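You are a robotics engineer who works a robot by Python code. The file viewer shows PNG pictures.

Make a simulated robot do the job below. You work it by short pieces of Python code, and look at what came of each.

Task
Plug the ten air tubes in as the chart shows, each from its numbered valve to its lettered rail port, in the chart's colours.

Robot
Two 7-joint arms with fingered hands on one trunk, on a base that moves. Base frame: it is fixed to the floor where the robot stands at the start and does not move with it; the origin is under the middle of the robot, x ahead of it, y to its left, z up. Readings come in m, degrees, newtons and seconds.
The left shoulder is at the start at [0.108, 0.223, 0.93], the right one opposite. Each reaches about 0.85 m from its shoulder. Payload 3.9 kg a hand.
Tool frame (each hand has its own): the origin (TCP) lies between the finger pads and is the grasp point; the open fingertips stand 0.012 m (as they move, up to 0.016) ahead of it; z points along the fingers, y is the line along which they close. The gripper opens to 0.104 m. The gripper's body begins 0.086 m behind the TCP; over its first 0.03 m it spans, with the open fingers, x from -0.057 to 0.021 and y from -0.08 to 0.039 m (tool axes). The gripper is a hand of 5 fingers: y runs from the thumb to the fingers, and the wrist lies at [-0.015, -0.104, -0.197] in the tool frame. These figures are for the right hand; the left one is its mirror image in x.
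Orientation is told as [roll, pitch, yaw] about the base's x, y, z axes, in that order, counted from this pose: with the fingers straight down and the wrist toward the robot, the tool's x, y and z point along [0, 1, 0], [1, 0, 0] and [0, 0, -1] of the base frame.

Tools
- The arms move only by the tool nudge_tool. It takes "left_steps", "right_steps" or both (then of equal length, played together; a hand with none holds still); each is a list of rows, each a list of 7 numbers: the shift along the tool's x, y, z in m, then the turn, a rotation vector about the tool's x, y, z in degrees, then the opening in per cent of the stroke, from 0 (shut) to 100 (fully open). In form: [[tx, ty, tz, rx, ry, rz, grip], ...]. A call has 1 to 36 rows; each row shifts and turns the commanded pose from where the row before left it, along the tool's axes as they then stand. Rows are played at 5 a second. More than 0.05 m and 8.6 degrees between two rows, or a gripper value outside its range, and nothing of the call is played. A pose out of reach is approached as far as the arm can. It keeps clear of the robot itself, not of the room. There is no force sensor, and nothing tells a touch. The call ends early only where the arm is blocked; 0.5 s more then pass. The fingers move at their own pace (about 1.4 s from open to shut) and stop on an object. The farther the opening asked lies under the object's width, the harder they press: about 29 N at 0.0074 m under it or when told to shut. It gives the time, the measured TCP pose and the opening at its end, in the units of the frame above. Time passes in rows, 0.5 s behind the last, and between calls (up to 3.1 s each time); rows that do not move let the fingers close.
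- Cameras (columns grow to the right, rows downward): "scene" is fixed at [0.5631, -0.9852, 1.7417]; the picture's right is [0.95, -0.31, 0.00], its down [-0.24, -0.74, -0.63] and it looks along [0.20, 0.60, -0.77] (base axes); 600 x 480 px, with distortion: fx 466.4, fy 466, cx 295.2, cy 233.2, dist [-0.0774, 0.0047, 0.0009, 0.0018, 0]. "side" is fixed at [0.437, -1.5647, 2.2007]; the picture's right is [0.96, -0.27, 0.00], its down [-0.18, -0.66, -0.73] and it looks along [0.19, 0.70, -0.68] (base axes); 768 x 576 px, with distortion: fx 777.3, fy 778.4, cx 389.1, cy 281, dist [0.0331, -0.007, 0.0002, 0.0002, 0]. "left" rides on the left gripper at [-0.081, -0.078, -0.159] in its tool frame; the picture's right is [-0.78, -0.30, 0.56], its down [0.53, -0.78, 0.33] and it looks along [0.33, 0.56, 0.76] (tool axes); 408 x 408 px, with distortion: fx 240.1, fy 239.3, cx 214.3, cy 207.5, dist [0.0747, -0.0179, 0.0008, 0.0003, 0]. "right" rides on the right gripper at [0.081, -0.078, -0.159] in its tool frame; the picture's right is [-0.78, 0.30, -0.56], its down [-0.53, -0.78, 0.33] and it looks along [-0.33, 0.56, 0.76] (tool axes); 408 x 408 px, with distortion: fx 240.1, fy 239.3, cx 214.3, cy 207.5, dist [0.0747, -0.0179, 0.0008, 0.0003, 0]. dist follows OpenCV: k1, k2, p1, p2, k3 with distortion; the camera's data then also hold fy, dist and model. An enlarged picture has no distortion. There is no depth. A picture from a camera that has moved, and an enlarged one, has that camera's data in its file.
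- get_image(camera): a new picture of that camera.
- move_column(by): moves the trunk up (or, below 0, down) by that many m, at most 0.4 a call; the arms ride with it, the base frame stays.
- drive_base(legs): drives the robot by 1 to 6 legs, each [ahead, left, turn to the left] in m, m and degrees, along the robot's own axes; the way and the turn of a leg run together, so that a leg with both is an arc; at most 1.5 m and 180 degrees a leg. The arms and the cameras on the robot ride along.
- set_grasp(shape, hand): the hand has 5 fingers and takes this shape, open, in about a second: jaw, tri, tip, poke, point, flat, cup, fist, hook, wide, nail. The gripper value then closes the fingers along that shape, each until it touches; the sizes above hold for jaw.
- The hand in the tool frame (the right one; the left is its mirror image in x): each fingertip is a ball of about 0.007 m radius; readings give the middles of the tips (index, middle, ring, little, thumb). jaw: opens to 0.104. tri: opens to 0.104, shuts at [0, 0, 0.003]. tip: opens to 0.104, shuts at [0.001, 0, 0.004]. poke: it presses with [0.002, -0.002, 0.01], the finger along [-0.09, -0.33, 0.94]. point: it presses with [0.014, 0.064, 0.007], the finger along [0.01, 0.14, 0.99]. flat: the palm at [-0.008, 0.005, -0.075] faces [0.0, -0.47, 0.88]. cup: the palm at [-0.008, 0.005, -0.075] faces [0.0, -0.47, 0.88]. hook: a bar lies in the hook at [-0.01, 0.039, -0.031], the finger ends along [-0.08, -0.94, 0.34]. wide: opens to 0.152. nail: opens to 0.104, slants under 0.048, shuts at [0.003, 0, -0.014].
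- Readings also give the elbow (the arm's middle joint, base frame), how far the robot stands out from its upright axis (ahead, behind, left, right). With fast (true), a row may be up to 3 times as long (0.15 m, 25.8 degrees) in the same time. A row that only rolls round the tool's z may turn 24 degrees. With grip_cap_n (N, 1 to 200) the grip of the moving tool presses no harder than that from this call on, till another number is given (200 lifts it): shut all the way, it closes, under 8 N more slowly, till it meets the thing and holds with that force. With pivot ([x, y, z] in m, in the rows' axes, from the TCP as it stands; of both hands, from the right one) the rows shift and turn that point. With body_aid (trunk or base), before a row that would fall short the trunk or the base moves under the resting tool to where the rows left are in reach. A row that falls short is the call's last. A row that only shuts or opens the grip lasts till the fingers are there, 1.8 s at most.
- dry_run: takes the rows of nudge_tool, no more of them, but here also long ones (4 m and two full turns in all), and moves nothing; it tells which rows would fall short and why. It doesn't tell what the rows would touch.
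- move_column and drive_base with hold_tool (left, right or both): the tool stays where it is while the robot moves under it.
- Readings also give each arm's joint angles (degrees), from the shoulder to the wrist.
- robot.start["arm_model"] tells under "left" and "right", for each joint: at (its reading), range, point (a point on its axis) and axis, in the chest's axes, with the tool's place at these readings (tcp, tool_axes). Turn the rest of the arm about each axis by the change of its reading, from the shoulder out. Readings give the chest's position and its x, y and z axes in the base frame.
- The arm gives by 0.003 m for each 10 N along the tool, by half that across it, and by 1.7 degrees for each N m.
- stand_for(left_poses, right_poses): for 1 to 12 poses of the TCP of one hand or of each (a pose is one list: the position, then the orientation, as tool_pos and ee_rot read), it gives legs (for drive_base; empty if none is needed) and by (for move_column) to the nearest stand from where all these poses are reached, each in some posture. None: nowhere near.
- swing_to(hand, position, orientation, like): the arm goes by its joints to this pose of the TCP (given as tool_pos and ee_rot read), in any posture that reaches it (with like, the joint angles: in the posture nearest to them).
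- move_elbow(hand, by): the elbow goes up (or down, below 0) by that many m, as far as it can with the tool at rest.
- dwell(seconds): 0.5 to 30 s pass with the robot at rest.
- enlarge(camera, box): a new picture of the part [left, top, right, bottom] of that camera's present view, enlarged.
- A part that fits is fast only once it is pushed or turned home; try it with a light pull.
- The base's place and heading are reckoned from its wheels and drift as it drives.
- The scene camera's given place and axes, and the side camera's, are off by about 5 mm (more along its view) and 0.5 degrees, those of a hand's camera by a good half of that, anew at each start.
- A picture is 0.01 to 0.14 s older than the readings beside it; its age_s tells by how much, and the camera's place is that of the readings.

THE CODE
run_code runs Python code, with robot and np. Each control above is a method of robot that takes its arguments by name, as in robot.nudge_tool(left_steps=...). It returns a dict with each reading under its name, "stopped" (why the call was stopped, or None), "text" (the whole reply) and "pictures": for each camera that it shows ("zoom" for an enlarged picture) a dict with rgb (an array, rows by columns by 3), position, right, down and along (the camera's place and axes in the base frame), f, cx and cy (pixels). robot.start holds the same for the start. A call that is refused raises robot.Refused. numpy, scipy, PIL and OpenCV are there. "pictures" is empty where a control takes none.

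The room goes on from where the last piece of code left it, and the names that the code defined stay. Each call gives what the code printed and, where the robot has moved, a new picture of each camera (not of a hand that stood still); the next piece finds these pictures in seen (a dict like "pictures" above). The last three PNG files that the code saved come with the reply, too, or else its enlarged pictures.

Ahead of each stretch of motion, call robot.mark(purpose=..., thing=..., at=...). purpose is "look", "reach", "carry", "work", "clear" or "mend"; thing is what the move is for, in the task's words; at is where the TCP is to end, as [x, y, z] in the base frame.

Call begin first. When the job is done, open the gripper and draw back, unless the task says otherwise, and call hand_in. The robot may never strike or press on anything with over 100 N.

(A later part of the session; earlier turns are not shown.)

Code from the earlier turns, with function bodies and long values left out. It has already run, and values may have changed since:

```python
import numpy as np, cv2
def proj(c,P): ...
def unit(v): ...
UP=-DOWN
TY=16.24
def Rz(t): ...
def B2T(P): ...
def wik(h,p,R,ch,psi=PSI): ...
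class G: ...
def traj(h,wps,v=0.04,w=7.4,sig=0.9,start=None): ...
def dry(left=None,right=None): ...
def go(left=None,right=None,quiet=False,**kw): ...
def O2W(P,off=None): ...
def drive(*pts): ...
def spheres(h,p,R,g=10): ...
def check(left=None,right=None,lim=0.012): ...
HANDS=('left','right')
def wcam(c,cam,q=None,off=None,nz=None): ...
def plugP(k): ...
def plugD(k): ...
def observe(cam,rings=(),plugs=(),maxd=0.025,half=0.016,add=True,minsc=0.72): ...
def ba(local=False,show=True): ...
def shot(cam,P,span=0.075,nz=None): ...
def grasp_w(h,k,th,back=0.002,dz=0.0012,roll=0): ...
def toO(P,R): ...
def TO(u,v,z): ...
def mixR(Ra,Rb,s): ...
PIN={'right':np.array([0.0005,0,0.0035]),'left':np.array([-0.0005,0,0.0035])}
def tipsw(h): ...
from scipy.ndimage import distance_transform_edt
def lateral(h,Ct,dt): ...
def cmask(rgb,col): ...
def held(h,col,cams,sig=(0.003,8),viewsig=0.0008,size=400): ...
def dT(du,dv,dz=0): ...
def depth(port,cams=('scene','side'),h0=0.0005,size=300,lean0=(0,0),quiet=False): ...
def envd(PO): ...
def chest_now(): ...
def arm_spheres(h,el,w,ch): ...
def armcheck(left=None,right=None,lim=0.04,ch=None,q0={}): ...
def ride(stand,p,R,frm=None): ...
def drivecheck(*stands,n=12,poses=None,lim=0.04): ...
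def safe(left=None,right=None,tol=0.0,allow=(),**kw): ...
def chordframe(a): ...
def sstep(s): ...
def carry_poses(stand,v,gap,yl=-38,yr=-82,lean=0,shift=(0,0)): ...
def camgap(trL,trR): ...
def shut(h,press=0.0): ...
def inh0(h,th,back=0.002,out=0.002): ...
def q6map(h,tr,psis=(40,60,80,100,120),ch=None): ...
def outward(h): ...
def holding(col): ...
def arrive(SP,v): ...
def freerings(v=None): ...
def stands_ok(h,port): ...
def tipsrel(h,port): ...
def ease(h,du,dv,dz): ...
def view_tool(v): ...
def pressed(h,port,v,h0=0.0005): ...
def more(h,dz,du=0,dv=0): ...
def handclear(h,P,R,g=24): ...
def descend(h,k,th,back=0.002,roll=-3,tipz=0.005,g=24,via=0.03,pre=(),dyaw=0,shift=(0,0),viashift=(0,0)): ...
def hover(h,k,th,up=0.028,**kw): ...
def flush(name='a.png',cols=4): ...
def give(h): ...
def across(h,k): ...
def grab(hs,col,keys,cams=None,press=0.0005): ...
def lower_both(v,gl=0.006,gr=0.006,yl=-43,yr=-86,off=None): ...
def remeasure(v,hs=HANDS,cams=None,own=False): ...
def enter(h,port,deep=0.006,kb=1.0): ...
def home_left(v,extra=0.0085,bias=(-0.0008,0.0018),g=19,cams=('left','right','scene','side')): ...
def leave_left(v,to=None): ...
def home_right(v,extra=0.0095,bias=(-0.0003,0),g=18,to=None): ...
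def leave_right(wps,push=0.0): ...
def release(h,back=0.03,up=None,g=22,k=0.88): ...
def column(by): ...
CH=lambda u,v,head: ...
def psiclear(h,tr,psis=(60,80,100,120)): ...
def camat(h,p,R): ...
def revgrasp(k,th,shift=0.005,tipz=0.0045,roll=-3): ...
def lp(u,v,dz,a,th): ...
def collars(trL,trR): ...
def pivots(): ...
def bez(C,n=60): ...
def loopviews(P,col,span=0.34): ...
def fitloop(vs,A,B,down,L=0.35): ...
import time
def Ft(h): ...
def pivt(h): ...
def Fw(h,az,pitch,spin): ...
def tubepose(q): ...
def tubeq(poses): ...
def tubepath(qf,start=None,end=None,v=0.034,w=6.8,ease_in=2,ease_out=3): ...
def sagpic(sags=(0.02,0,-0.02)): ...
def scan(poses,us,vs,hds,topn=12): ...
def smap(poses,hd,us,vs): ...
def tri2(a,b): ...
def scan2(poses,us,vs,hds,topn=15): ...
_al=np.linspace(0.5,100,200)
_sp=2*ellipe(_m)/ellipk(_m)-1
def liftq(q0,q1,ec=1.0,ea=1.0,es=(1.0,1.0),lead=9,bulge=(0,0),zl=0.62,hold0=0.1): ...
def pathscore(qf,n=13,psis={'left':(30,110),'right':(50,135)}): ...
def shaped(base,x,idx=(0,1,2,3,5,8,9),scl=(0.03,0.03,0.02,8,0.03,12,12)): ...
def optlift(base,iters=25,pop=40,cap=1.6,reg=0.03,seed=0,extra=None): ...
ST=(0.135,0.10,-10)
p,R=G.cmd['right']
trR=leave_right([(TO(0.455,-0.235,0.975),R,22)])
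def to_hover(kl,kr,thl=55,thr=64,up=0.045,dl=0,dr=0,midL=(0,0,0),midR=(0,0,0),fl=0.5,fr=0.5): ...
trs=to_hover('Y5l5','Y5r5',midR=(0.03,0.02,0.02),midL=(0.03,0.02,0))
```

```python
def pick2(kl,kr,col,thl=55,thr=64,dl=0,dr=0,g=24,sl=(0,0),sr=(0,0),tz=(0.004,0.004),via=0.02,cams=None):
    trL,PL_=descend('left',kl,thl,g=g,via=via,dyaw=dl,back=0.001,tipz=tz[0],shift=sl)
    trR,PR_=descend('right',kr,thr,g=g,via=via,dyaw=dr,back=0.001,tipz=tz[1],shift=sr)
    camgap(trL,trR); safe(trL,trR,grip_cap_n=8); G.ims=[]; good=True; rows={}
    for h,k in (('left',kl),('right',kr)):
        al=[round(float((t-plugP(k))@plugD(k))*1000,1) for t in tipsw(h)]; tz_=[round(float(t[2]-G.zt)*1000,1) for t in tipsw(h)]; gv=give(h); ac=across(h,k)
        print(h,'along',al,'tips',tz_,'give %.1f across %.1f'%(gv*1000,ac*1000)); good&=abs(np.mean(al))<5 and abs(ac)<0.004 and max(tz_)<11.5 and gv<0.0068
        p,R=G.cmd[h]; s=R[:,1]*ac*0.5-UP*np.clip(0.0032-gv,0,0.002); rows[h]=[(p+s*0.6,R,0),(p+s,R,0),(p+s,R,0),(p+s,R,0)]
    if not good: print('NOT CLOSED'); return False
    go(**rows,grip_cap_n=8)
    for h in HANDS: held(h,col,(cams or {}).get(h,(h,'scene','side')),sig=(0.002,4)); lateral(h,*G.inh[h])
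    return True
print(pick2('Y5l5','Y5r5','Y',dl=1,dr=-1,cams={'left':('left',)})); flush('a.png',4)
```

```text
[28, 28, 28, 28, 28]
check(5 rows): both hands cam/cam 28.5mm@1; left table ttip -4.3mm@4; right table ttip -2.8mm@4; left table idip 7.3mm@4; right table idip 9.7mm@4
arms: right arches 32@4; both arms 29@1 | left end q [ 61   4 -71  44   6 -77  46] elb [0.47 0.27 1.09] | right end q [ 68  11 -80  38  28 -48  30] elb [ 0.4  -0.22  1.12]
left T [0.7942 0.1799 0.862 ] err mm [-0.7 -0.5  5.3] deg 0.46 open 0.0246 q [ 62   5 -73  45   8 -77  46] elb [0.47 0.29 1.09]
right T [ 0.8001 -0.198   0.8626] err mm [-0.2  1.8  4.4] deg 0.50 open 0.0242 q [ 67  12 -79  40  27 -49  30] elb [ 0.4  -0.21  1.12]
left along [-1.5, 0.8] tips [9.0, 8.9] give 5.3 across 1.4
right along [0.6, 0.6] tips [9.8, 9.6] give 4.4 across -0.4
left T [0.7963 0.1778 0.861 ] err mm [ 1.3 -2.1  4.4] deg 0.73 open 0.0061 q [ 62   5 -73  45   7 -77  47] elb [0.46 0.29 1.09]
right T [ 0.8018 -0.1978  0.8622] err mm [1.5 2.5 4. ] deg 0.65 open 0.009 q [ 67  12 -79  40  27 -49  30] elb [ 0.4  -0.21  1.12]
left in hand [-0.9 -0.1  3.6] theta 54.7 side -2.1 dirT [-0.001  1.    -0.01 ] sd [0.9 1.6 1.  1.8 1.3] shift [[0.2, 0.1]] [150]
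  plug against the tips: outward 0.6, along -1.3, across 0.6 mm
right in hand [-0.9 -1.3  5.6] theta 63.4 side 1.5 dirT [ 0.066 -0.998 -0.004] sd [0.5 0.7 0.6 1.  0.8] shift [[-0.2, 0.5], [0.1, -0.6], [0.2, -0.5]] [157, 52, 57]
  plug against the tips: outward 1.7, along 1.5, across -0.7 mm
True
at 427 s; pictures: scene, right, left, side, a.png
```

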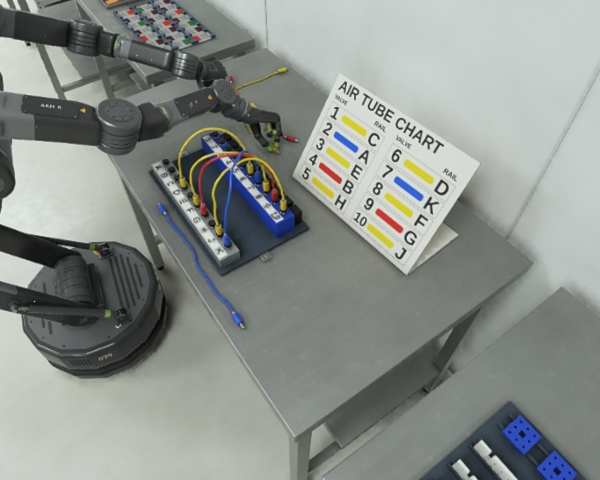

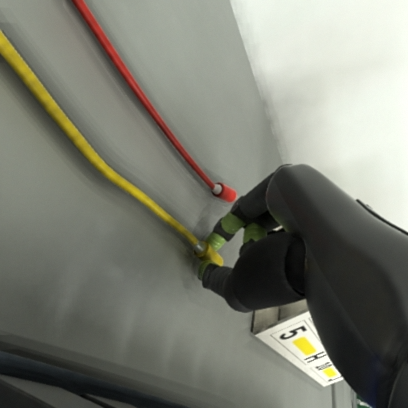

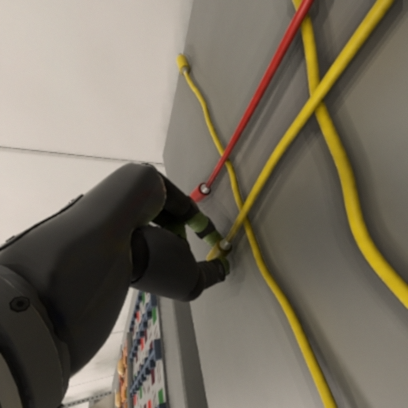

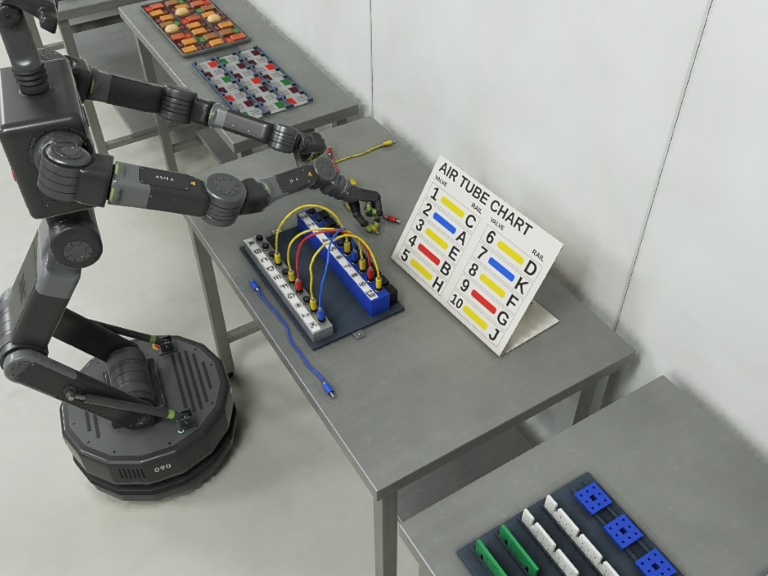

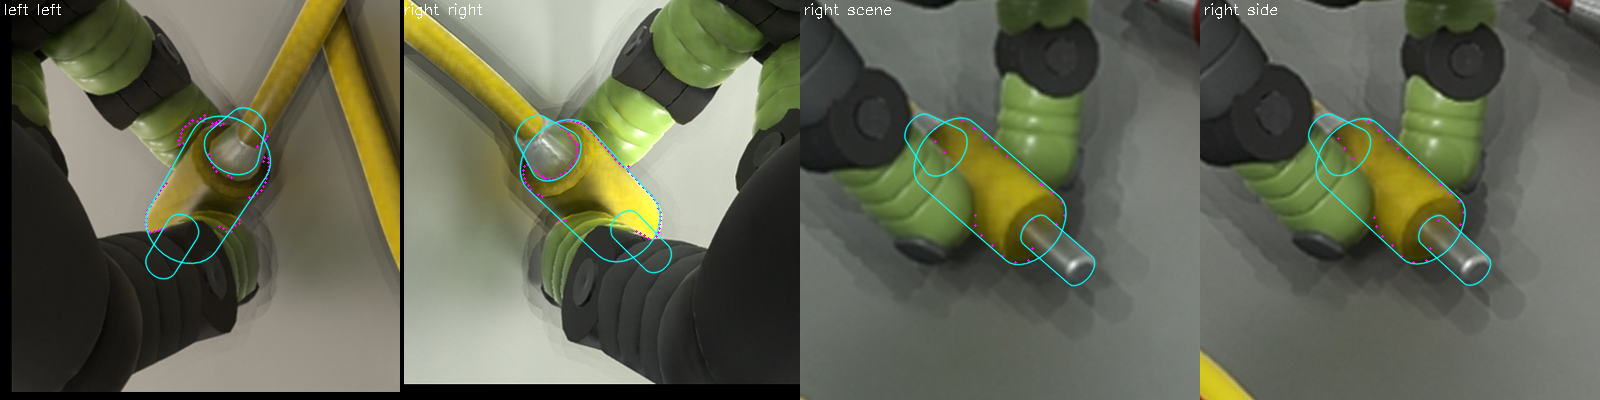

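```python
SP=(0.11,0.01,-30)
E=carry_poses(SP,'5',0.205,yl=-50,yr=-84,shift=(0,0))
now=[G.cmd[h] for h in HANDS]; q0=tubeq(now); q1=tubeq([E[h] for h in HANDS]); A,B=pivots(); print(q0.round(3),q1.round(3),'actual span',np.linalg.norm(A-B))
def armclear(qf,psi=70,n=7):
    ch=chest_now(); m=1
    for s in np.linspace(0.1,0.9,n):
        p,R=tubepose(qf(s))[1]; o=wik('right',p,R,ch,np.radians([float(psi)]))
        if o is None: continue
        A_,r=arm_spheres('right',o[1][0],o[2],ch); S_,r2=spheres('right',p,R,0); e=envd(np.r_[A_,S_]); rr=np.r_[r,r2]
        m=min(m,min((e[k]-rr).min() for k in ('arches','ports','valves','chart')))
    return min(0,m-0.03)*40
base=liftq(q0,q1,1.0,1.0,(1.0,1.0),lead=11,zl=0.7); print(pathscore(base).T.round(2),armclear(base))
```

```text
[  0.768   0.212   0.854 106.418   0.347  -0.      0.875   0.447  -2.99    2.709] [ 0.685  0.142  1.162 74.009  0.194  0.022 90.    90.    -3.591 30.409] actual span 0.3423446007019362
[[2.27 2.79 3.1  3.37 3.57 3.69 3.74 3.73 3.69 3.65 3.56 3.44 3.3 ]
 [1.94 2.22 3.06 3.83 4.24 3.8  3.32 2.9  2.51 2.14 1.81 1.54 1.33]] -1.1727551486962184
at 427 s; pictures: none, as the robot has not moved
```

```python
base=liftq(q0,q1,1.6,1.4,(1.0,1.0),lead=11,zl=0.7); print(armclear(base))
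t0=time.time(); qf,bx=optlift(base,iters=14,pop=30,extra=lambda f:armclear(f,65)); print(time.time()-t0,bx[0],bx[1].round(1)); print(pathscore(qf).T.round(2),armclear(qf,65))
trs=tubepath(qf,start=now,end=[E[h] for h in HANDS],ease_in=2); print(len(trs[0]))
for a,b in list(zip(*trs))[:12]: print(tubeq([a[:2],b[:2]]).round(3))
camgap(*trs); check(*trs); armcheck(*trs); o=dry(*trs); psiclear('right',trs[1],(40,60,80,100)); q6map('left',trs[0],(40,60,80))
```

```text
-1.0856427026436235
20.731945276260376 1.2522466524101716 [ 0.8 -0.8  0.3  0.9  0.4  0.5  0.4 -0.5 -0.1 -0.4 -0.2  0.1 -0.9 -0.7]
[[2.27 2.85 3.28 3.65 3.82 3.84 3.76 3.62 3.49 3.41 3.39 3.38 3.31]
 [1.94 1.93 2.21 2.5  2.86 3.22 3.59 4.02 4.37 3.72 3.02 2.29 1.61]] -0.6954194341926678
23
[  0.768   0.212   0.86  106.418   0.347   0.      2.511   2.094  -3.026   2.592]
[  0.768   0.212   0.869 106.418   0.347   0.001   7.256   6.864  -3.126   2.255]
[  0.768   0.213   0.874 106.375   0.346   0.001  14.304  13.942  -3.265   1.546]
[  0.765   0.218   0.886 105.667   0.345   0.     20.016  19.682  -3.31   -1.078]
[  0.759   0.226   0.911 103.91    0.343  -0.003  25.379  25.073  -3.335  -4.355]
[  0.755   0.234   0.941 102.217   0.339  -0.005  29.786  29.503  -3.402  -7.204]
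[  0.751   0.238   0.974 100.736   0.335  -0.007  34.139  33.874  -3.569  -9.157]
[ 0.751  0.237  1.008 99.7    0.33  -0.006 38.436 38.188 -3.849 -8.863]
[ 0.753  0.232  1.039 99.016  0.325 -0.004 42.256 42.022 -4.176 -7.432]
[ 0.756  0.224  1.068 98.512  0.319 -0.001 46.031 45.812 -4.557 -5.092]
[ 0.76   0.213  1.097 98.078  0.312  0.004 50.174 49.97  -5.015 -1.588]
[ 0.764  0.201  1.121 97.65   0.304  0.009 54.261 54.074 -5.467  2.621]
[34, 51, 81, 108, 136, 159, 181, 201, 217, 230, 243, 254, 263, 269, 274, 261, 248, 233, 217, 202, 187, 179, 176]
check(23 rows): left table ttip 2.0mm@0; right table ttip 3.1mm@0; both hands cam/cam 34.1mm@0
arms: right arches 11@2; both arms 34@0 | left end q [ 68  14 -29  58  82 -70  20] elb [0.49 0.34 1.13] | right end q [ 48  42 -45 126  10 -84 132] elb [ 0.27 -0.36  1.08]
dry(23 rows): every row is in reach
left fingertips at the last pose, as now bent (base frame): [[0.722, 0.232, 1.154], [0.719, 0.288, 1.181], [0.72, 0.305, 1.172], [0.721, 0.315, 1.166], [0.7, 0.24, 1.152]]
right fingertips at the last pose, as now bent (base frame): [[0.665, 0.04, 1.135], [0.613, 0.009, 1.154], [0.601, 0.003, 1.143], [0.593, -0.003, 1.135], [0.648, 0.055, 1.133]]
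40 [36, 27, 14, 12, 18, 30, 44, 57, 68, 79, 90, 99, 106, 109, 109, 103, 101, 103, 110, 120, 133, 140, 143]
60 [30, 21, 9, 10, 20, 35, 52, 68, 83, 98, 111, 121, 128, 130, 129, 118, 110, 108, 114, 128, 144, 150, 152]
80 [30, 22, 12, 15, 28, 45, 65, 83, 99, 114, 128, 139, 144, 140, 131, 118, 110, 108, 114, 128, 147, 159, 164]
100 [36, 29, 21, 24, 36, 55, 76, 96, 113, 129, 138, 143, 144, 140, 131, 118, 110, 108, 114, 128, 147, 159, 164]
40  -13/ -77   -3/ -76    8/ -74   21/ -75   31/ -77   39/ -78   44/ -76   50/ -72   57/ -67   70/ -64   84/ -65   89/ -66
60    4/ -77   12/ -75   21/ -71   33/ -70   44/ -69   52/ -69   58/ -67   64/ -63   72/ -57   85/ -54  101/ -55  107/ -56
80   20/ -75   26/ -72   34/ -66   45/ -62   56/ -60   65/ -59   72/ -56   78/ -52   87/ -47  103/ -43  121/ -45  128/ -47
at 427 s; pictures: scene, side
```

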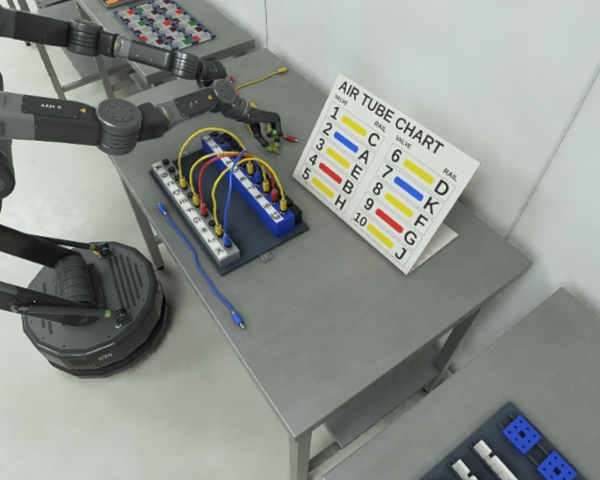

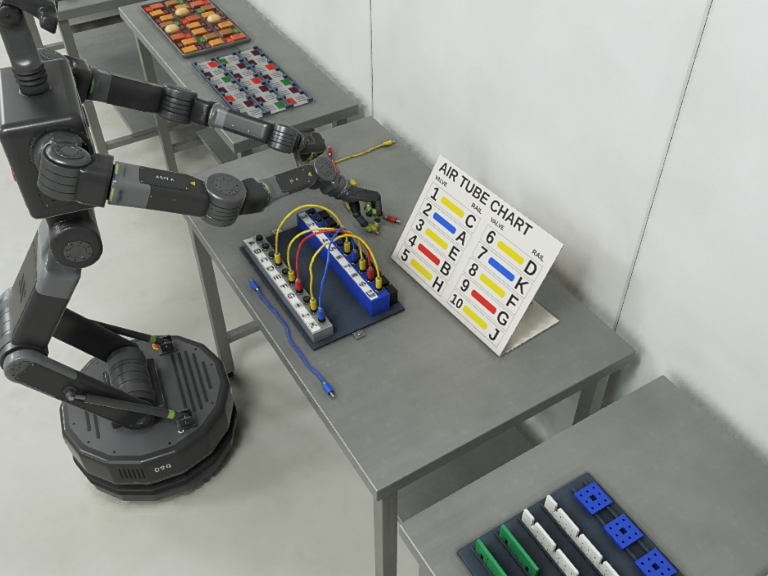

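```python
def liftq(q0,q1,ec=1.0,ea=1.0,es=(1.0,1.0),lead=9,bulge=(0,0),zl=0.62,hold0=0.1,early=(0,0),z0=0.2):
    a1=np.interp(-q1[4]/q0[4],-_sp,_al)
    def qf(s):
        q=q0.copy(); t=np.clip((s-hold0)/(1-hold0),0,1)
        al=a1*np.clip((s-0.02)/0.98,0,1); q[4]=q0[4]*np.interp(al,np.r_[0,_al],np.r_[1,_sp])
        ld=lead*min(1,s/0.1)*(1-s**2)
        q[6:8]=q0[6:8]*(1-s)+(al/a1)*q1[6:8]+ld
        q[:2]=q0[:2]+(q1[:2]-q0[:2])*t**ec+dT(*bulge)[:2]*np.sin(np.pi*t)+dT(*early)[:2]*sstep(np.clip((s-0.02)/0.2,0,1))*(1-sstep(np.clip((s-0.3)/0.7,0,1)))
        q[3]=q0[3]+(q1[3]-q0[3])*t**ea; q[5]=q0[5]+(q1[5]-q0[5])*s
        zb=G.zt+0.0105-q0[2]; zs=zb*min(1,s/0.025)+0.045*np.sin(np.radians(min(q[6],45)))
        q[2]=q0[2]+zs+(q1[2]-q0[2]-zb-0.045*np.sin(np.radians(45)))*sstep(np.clip((s-z0)/(zl-z0),0,1))
        for i in range(2): q[8+i]=q0[8+i]+(q1[8+i]-q0[8+i])*np.clip((s-0.25)/0.75,0,1)**es[i]
        return q
    return qf
qf=liftq(q0,q1,1.5,1.2,(1.0,1.0),lead=8,zl=0.85,hold0=0.25,early=(0,0.05),z0=0.2); print(pathscore(qf).T.round(2),armclear(qf,65,12))
trs=tubepath(qf,start=now,end=[E[h] for h in HANDS],ease_in=2); print(len(trs[0]))
for a,b in list(zip(*trs))[:12]: print(tubeq([a[:2],b[:2]]).round(3))
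camgap(*trs); check(*trs); armcheck(*trs); o=dry(*trs); psiclear('right',trs[1],(40,60,80,100))
```

```text
[[2.31 2.99 3.42 3.65 3.84 3.99 4.07 4.06 3.98 3.85 3.64 3.47 3.32]
 [1.92 2.05 2.1  2.35 3.16 3.69 4.09 3.65 3.1  2.6  2.16 1.75 1.41]] -0.8396080628006621
20
[  0.768   0.212   0.861 106.418   0.347   0.      2.457   2.041  -3.024   2.595]
[  0.767   0.215   0.866 106.418   0.347   0.001   7.577   7.186  -3.133   2.232]
[  0.764   0.226   0.871 106.418   0.346   0.002  14.369  14.008  -3.271   1.77 ]
[  0.757   0.248   0.876 106.418   0.343   0.003  20.949  20.624  -3.386   1.387]
[  0.753   0.26    0.884 106.418   0.339   0.005  27.976  27.689  -3.473   1.096]
[  0.752   0.259   0.903 105.161   0.333   0.006  33.611  33.348  -3.553   2.813]
[  0.749   0.255   0.932 103.003   0.326   0.008  39.177  38.937  -3.615   5.181]
[  0.745   0.249   0.963 100.959   0.319   0.009  43.834  43.612  -3.646   7.257]
[ 0.742  0.241  0.996 98.776  0.311  0.01  48.443 48.238 -3.659  9.391]
[ 0.738  0.233  1.027 96.695  0.303  0.011 52.591 52.402 -3.658 11.376]
[ 0.735  0.224  1.058 94.537  0.294  0.013 56.699 56.526 -3.647 13.394]
[ 0.73   0.213  1.09  92.085  0.284  0.014 61.171 61.018 -3.626 15.641]
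[33, 52, 80, 109, 140, 164, 187, 204, 221, 235, 247, 260, 270, 257, 239, 223, 204, 189, 179, 176]
check(20 rows): left table ttip 2.9mm@0; right table ttip 4.0mm@0; both hands cam/cam 33.9mm@0
arms: right arches 6@6; both arms 34@0 | left end q [ 70  17 -37  58  89 -66  20] elb [0.49 0.35 1.14] | right end q [ 58  48 -57 126  13 -82 141] elb [ 0.27 -0.38  1.12]
dry(20 rows): every row is in reach
left fingertips at the last pose, as now bent (base frame): [[0.722, 0.232, 1.154], [0.719, 0.288, 1.181], [0.72, 0.305, 1.172], [0.721, 0.315, 1.166], [0.7, 0.24, 1.152]]
right fingertips at the last pose, as now bent (base frame): [[0.665, 0.04, 1.134], [0.614, 0.009, 1.154], [0.601, 0.003, 1.143], [0.594, -0.004, 1.134], [0.648, 0.055, 1.133]]
40 [36, 28, 22, 24, 20, 9, 6, 7, 18, 34, 53, 73, 92, 108, 121, 127, 133, 139, 142, 143]
60 [30, 22, 17, 19, 16, 6, 4, 10, 26, 45, 65, 87, 108, 126, 138, 143, 147, 150, 151, 152]
80 [30, 23, 18, 21, 19, 13, 10, 21, 37, 54, 70, 91, 111, 128, 141, 147, 152, 157, 162, 164]
100 [36, 30, 26, 30, 28, 22, 22, 33, 45, 55, 70, 91, 111, 128, 141, 147, 152, 157, 162, 164]
at 427 s; pictures: scene, side
```

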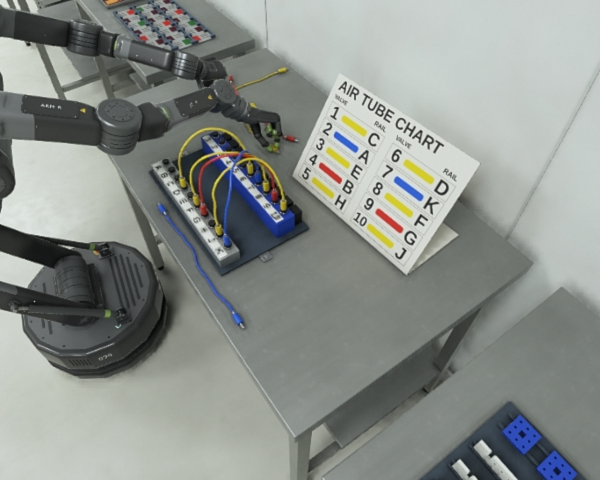

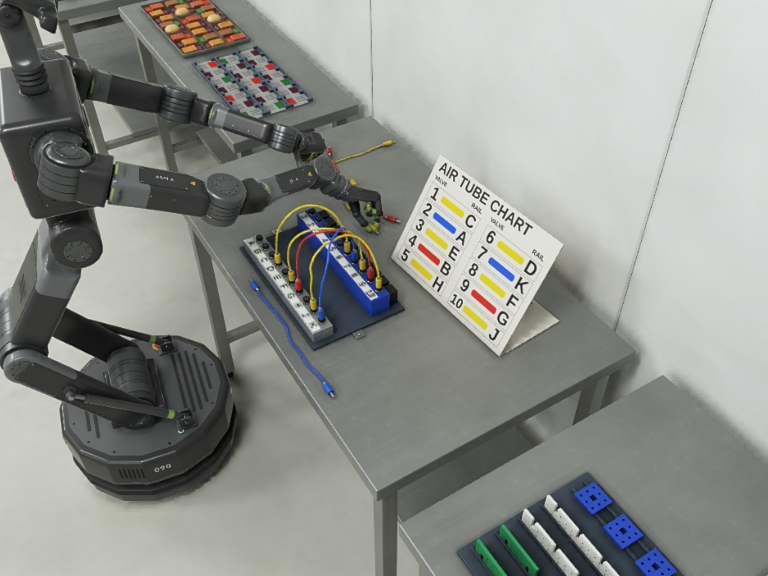

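```python
b0=liftq(q0,q1,1.5,1.2,(1.0,1.3),lead=8,zl=0.85,hold0=0.25,z0=0.2)
def qf(s):
    q=b0(s); q[:2]+=dT(0,0.08)[:2]*sstep(np.clip((s-0.0)/0.33,0,1))*(1-sstep(np.clip((s-0.38)/0.62,0,1)))
    q[9]-=8*np.sin(np.pi*np.clip((s-0.1)/0.65,0,1))**2; return q
print(pathscore(qf).T.round(2),armclear(qf,65,12))
trs=tubepath(qf,start=now,end=[E[h] for h in HANDS],ease_in=2); print(len(trs[0]))
camgap(*trs); check(*trs); armcheck(*trs); o=dry(*trs); psiclear('right',trs[1],(40,60,80,100))
print([B2T(O2W(t[0])).round(3).tolist() for t in trs[0][:9]])
```

```text
[[2.33 2.98 3.46 3.85 4.1  4.27 4.3  4.26 4.11 3.89 3.67 3.48 3.32]
 [1.92 2.03 1.91 1.85 2.48 3.25 3.76 3.92 3.2  2.64 2.18 1.77 1.42]] -0.363088613957272
21
[33, 52, 80, 107, 138, 168, 195, 215, 232, 246, 256, 264, 272, 266, 251, 235, 218, 202, 187, 179, 176]
check(21 rows): left table ttip 2.9mm@0; right table ttip 4.0mm@0; both hands cam/cam 33.9mm@0
arms: right arches 17@2; both arms 34@0 | left end q [ 70  17 -37  58  89 -66  20] elb [0.49 0.35 1.14] | right end q [ 54  46 -52 126  12 -83 138] elb [ 0.27 -0.38  1.11]
dry(21 rows): every row is in reach
left fingertips at the last pose, as now bent (base frame): [[0.722, 0.232, 1.154], [0.719, 0.289, 1.182], [0.72, 0.305, 1.172], [0.721, 0.315, 1.166], [0.7, 0.24, 1.152]]
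right fingertips at the last pose, as now bent (base frame): [[0.665, 0.04, 1.134], [0.614, 0.009, 1.154], [0.601, 0.003, 1.143], [0.594, -0.004, 1.134], [0.648, 0.055, 1.133]]
40 [37, 29, 22, 24, 34, 36, 27, 25, 31, 41, 54, 69, 84, 100, 113, 123, 129, 134, 139, 142, 143]
60 [31, 23, 17, 19, 30, 33, 27, 30, 38, 50, 66, 83, 100, 116, 130, 140, 144, 147, 150, 151, 152]
80 [30, 24, 19, 22, 32, 37, 35, 41, 50, 66, 81, 95, 109, 124, 136, 145, 148, 152, 158, 162, 164]
100 [36, 31, 27, 30, 39, 45, 48, 53, 67, 76, 84, 95, 109, 124, 136, 145, 148, 152, 158, 162, 164]
[[0.798, 0.166, 0.864], [0.798, 0.17, 0.868], [0.798, 0.179, 0.871], [0.798, 0.198, 0.875], [0.798, 0.221, 0.88], [0.8, 0.234, 0.897], [0.803, 0.23, 0.928], [0.804, 0.222, 0.958], [0.804, 0.21, 0.991]]
at 427 s; pictures: scene, side
```

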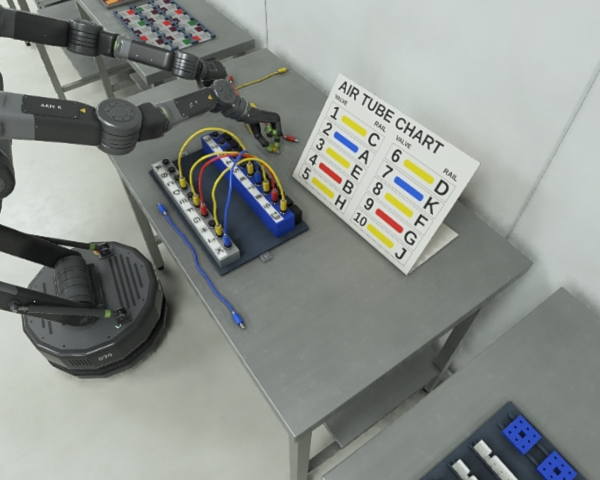

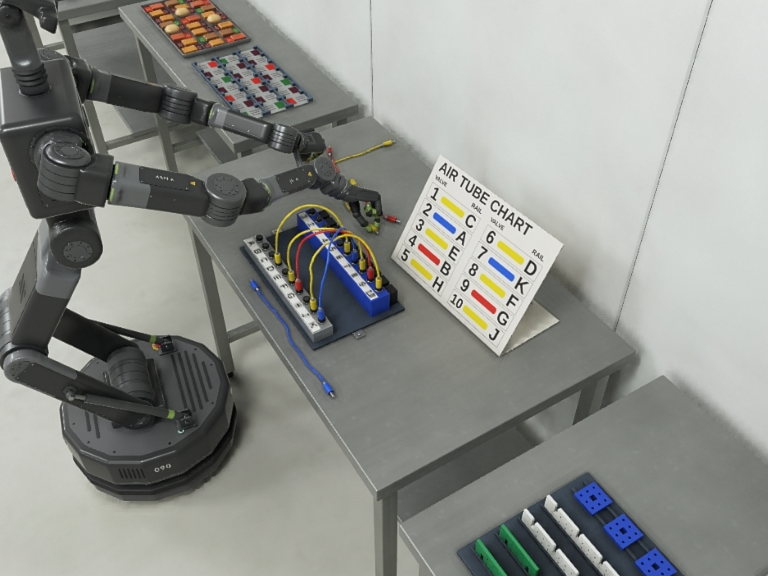

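```python
def looppics():
    A,B=pivots(); G.ims=[]
    for cam in ('scene','side'):
        c=shot(cam,(A+B)/2,span=0.40); im=c['rgb']; G.ims.append(cv2.resize(im,(800,int(800*im.shape[0]/im.shape[1])),interpolation=cv2.INTER_CUBIC))
    flush('b.png',2)
robot.mark(purpose='carry',thing='yellow air tube from valve 5 to rail port H',at=[float(x) for x in G.po['5']+UP*0.23])
safe(*trs); G.ims=[]; print(holding('Y')); flush('a.png',3); looppics()
```

```text
check(21 rows): left table ttip 2.9mm@0; right table ttip 4.0mm@0; both hands cam/cam 33.9mm@0
arms: right arches 17@2; both arms 34@0 | left end q [ 70  17 -37  58  89 -66  20] elb [0.49 0.35 1.14] | right end q [ 54  46 -52 126  12 -83 138] elb [ 0.27 -0.38  1.11]
left T [0.7498 0.032  1.1558] err mm [-1.1  2.   0.2] deg 0.45 open 0.0076 q [ 68  16 -33  60  85 -68  21] elb [0.49 0.35 1.14]
right T [ 0.6408 -0.1411  1.136 ] err mm [-1.1 -1.9  0.5] deg 0.30 open 0.0076 q [ 45  40 -42 126   8 -84 129] elb [ 0.27 -0.35  1.07]
left in hand [0.6 0.6 8.1] theta 54.6 side 5.7 dirT [ 0.116 -0.063 -0.991] sd [0.5 0.8 0.6 1.1 0.5] shift [[-0.1, -0.2], [-0.2, -0.0], [-0.2, -0.4]] [172, 77, 78]
  plug against the tips: outward 3.6, along 2.8, across 1.1 mm
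right in hand [-0.5 -1.8  7. ] theta 65.6 side 5.6 dirT [-0.002 -0.084 -0.996] sd [0.6 0.8 0.7 1.2 1.2] shift [[-0.4, -0.4], [-0.2, 0.1], [-0.3, 0.3]] [140, 48, 53]
  plug against the tips: outward 2.7, along 1.8, across 0.5 mm
True
at 432 s; pictures: scene, right, left, side, a.png, b.png
```

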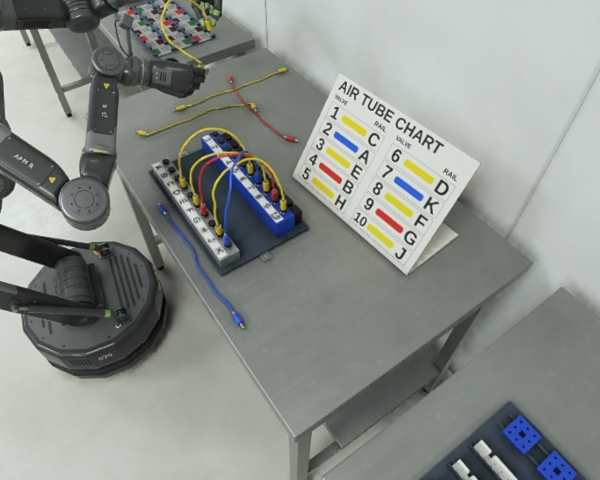

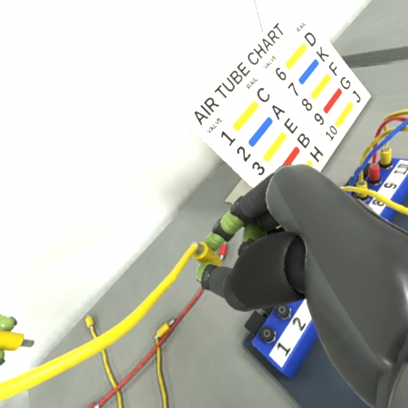

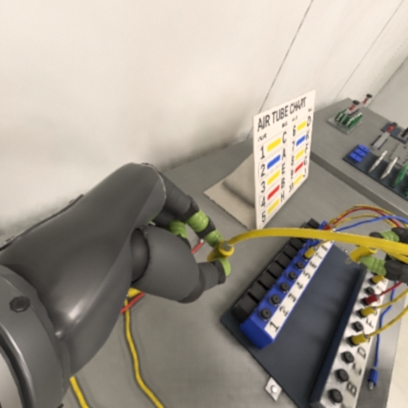

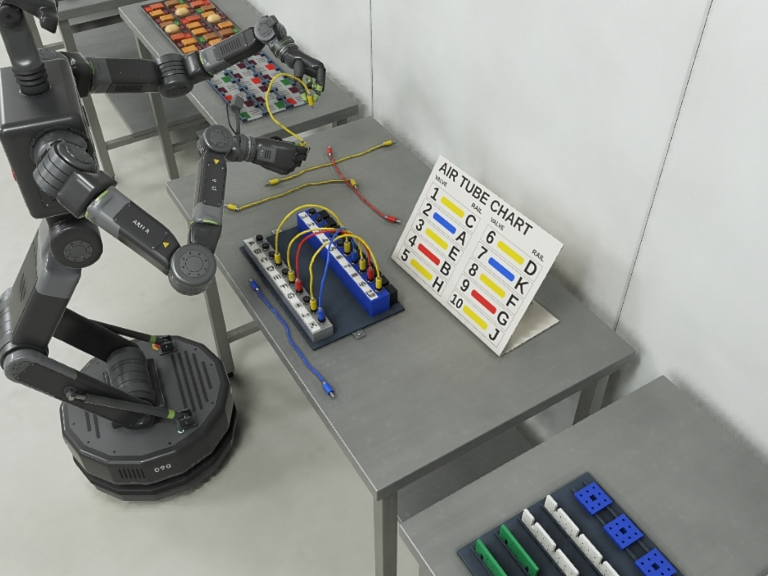

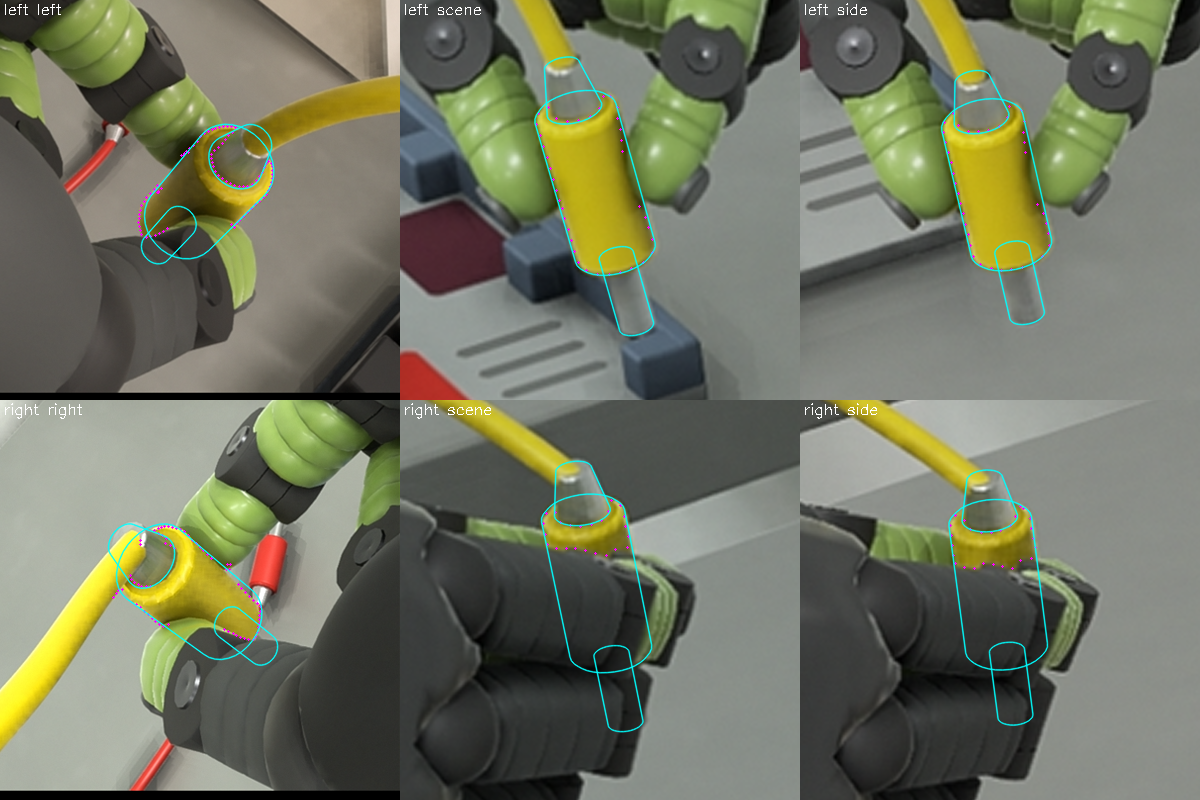

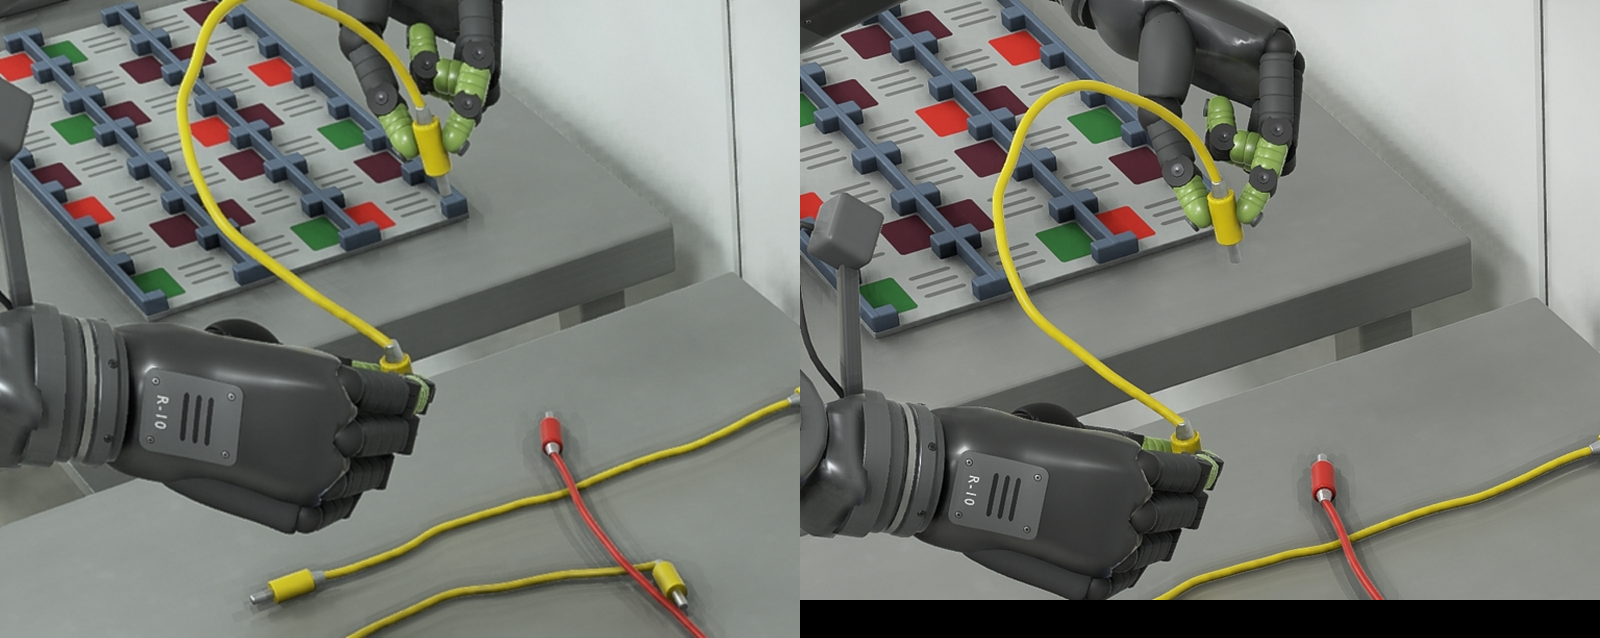

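```python
def loopviews(P,col,span=0.40):
    vs=[]
    for cam in ('scene','side','left','right'):
        c=shot(cam,P,span=span) if cam in ('scene','side') else wcam(robot.get_image(camera=cam)['pictures'][cam],cam)
        rgb=c['rgb']; m=cmask(rgb,col)>0; dt=distance_transform_edt(~m)-np.minimum(distance_transform_edt(m),3)+3
        vs.append((cam,c,rgb,dt))
    return vs
def loopnow(col='Y',A=None,B=None,tilts=(-90,-60,-30,0,30),draw=True):
    if A is None: A,B=pivots()
    vs=loopviews((A+B)/2+UP*0.03,col); t=unit(A-B); n=unit(np.cross(t,UP)); up=np.cross(n,t)
    rs=[(fitloop(vs,A,B,up*np.cos(np.radians(a))+n*np.sin(np.radians(a))),a) for a in tilts]
    (P,c),a=min(rs,key=lambda r:r[0][1]); e=P[30]-(A+B)/2
    print('costs',[round(r[0][1]) for r in rs],'apex',B2T(P[30]).round(3),'tilt to the right %.0f'%np.degrees(np.arctan2(e@n,e@up)))
    if draw:
        G.ims=[]
        for cam,cw,rgb,dt in vs:
            im=rgb.copy()
            for q in proj(cw,P):
                if np.all(np.abs(q)<3000): cv2.circle(im,(int(round(q[0])),int(round(q[1]))),1,(255,0,255),-1)
            G.ims.append(cv2.resize(im,(600,int(600*im.shape[0]/im.shape[1]))))
        flush('b.png',2)
    return P
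PL5=loopnow(); print(np.array([B2T(q) for q in PL5[::5]]).round(3))
```

```text
costs [12, 12, 12, 120, 81] apex [ 0.623 -0.028  1.246] tilt to the right -43
[[ 0.745  0.013  1.169]
 [ 0.738  0.012  1.19 ]
 [ 0.721  0.014  1.214]
 [ 0.698  0.012  1.234]
 [ 0.672  0.005  1.247]
 [ 0.646 -0.009  1.251]
 [ 0.623 -0.028  1.246]
 [ 0.606 -0.05   1.236]
 [ 0.595 -0.072  1.222]
 [ 0.594 -0.093  1.207]
 [ 0.603 -0.112  1.191]
 [ 0.621 -0.13   1.172]]
at 432 s; pictures: b.png
```

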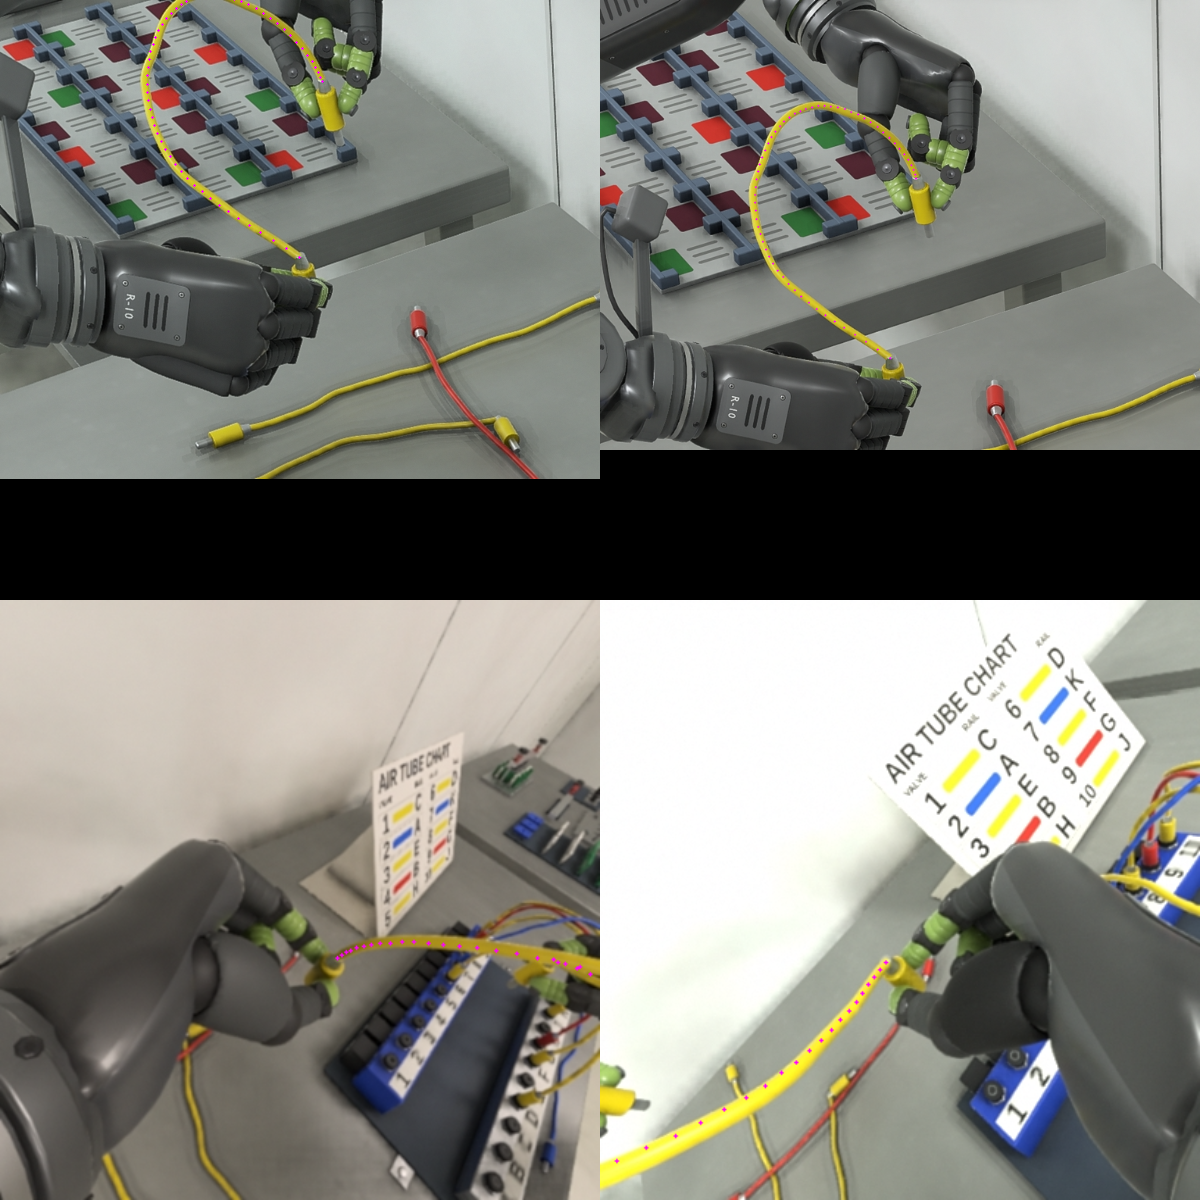

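```python
G.ims=[]; arrive(SP,'5'); G.ims=G.ims[-6:]; flush('a.png',3); PL5=loopnow(tilts=(-80,-45,0))
```

```text
drive: right arches 36@0.33
base [  0.107   0.014 -29.14 ] None
left 3(-1.2,0.5) 4(-1.1,0.6) 5(-1.1,0.5) H(-1.1,-0.1)
right 5(-1.5,2.3) H(-1.5,2.0)
off [ -0.3 -14.5] -0.99 rms 0.22
 nz left [-0.   0.4 -0. ] [-0.08 -0.05  0.04]
 nz right [ 0.1 -0.1  0.4] [ 0.05  0.02 -0.01]
left in hand [-0.5  0.5  6.8] theta 54.2 side 5.2 dirT [ 0.077 -0.096 -0.992] sd [0.5 0.7 0.6 0.9 0.5] shift [[0.3, 0.3], [0.0, -0.1], [0.3, -0.1]] [187, 79, 75]
  plug against the tips: outward 3.2, along 1.2, across 1.0 mm
right in hand [-0.1 -2.5  6.2] theta 63.0 side 4.4 dirT [ 0.014 -0.047 -0.999] sd [0.5 0.7 0.7 0.9 0.7] shift [[0.1, -0.0], [-0.1, -0.0], [0.0, -0.0]] [155, 75, 66]
  plug against the tips: outward 2.1, along 1.2, across -0.2 mm
  left -> 5: tip off (u,v) -0.13 -5.24, height 203.36 mm; lean 4.4 -5.5 deg
  right -> H: tip off (u,v) -0.43 -2.53, height 206.07 mm; lean 0.8 -2.7 deg
left T [ 0.6633 -0.2729  1.1566] err mm [-0.4  0.7  0.1] deg 0.12 open 0.0083 q [ 68  16 -33  60  85 -68  21] elb [0.53 0.13 1.14]
right T [ 0.5019 -0.3946  1.1362] err mm [-0.1 -0.1  0. ] deg 0.01 open 0.0076 q [ 45  40 -42 126   9 -84 129] elb [ 0.08 -0.46  1.07]
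costs [19, 17, 12] apex [ 0.525 -0.299  1.258] tilt to the right -36
at 434 s; pictures: scene, right, left, side, a.png, b.png
```

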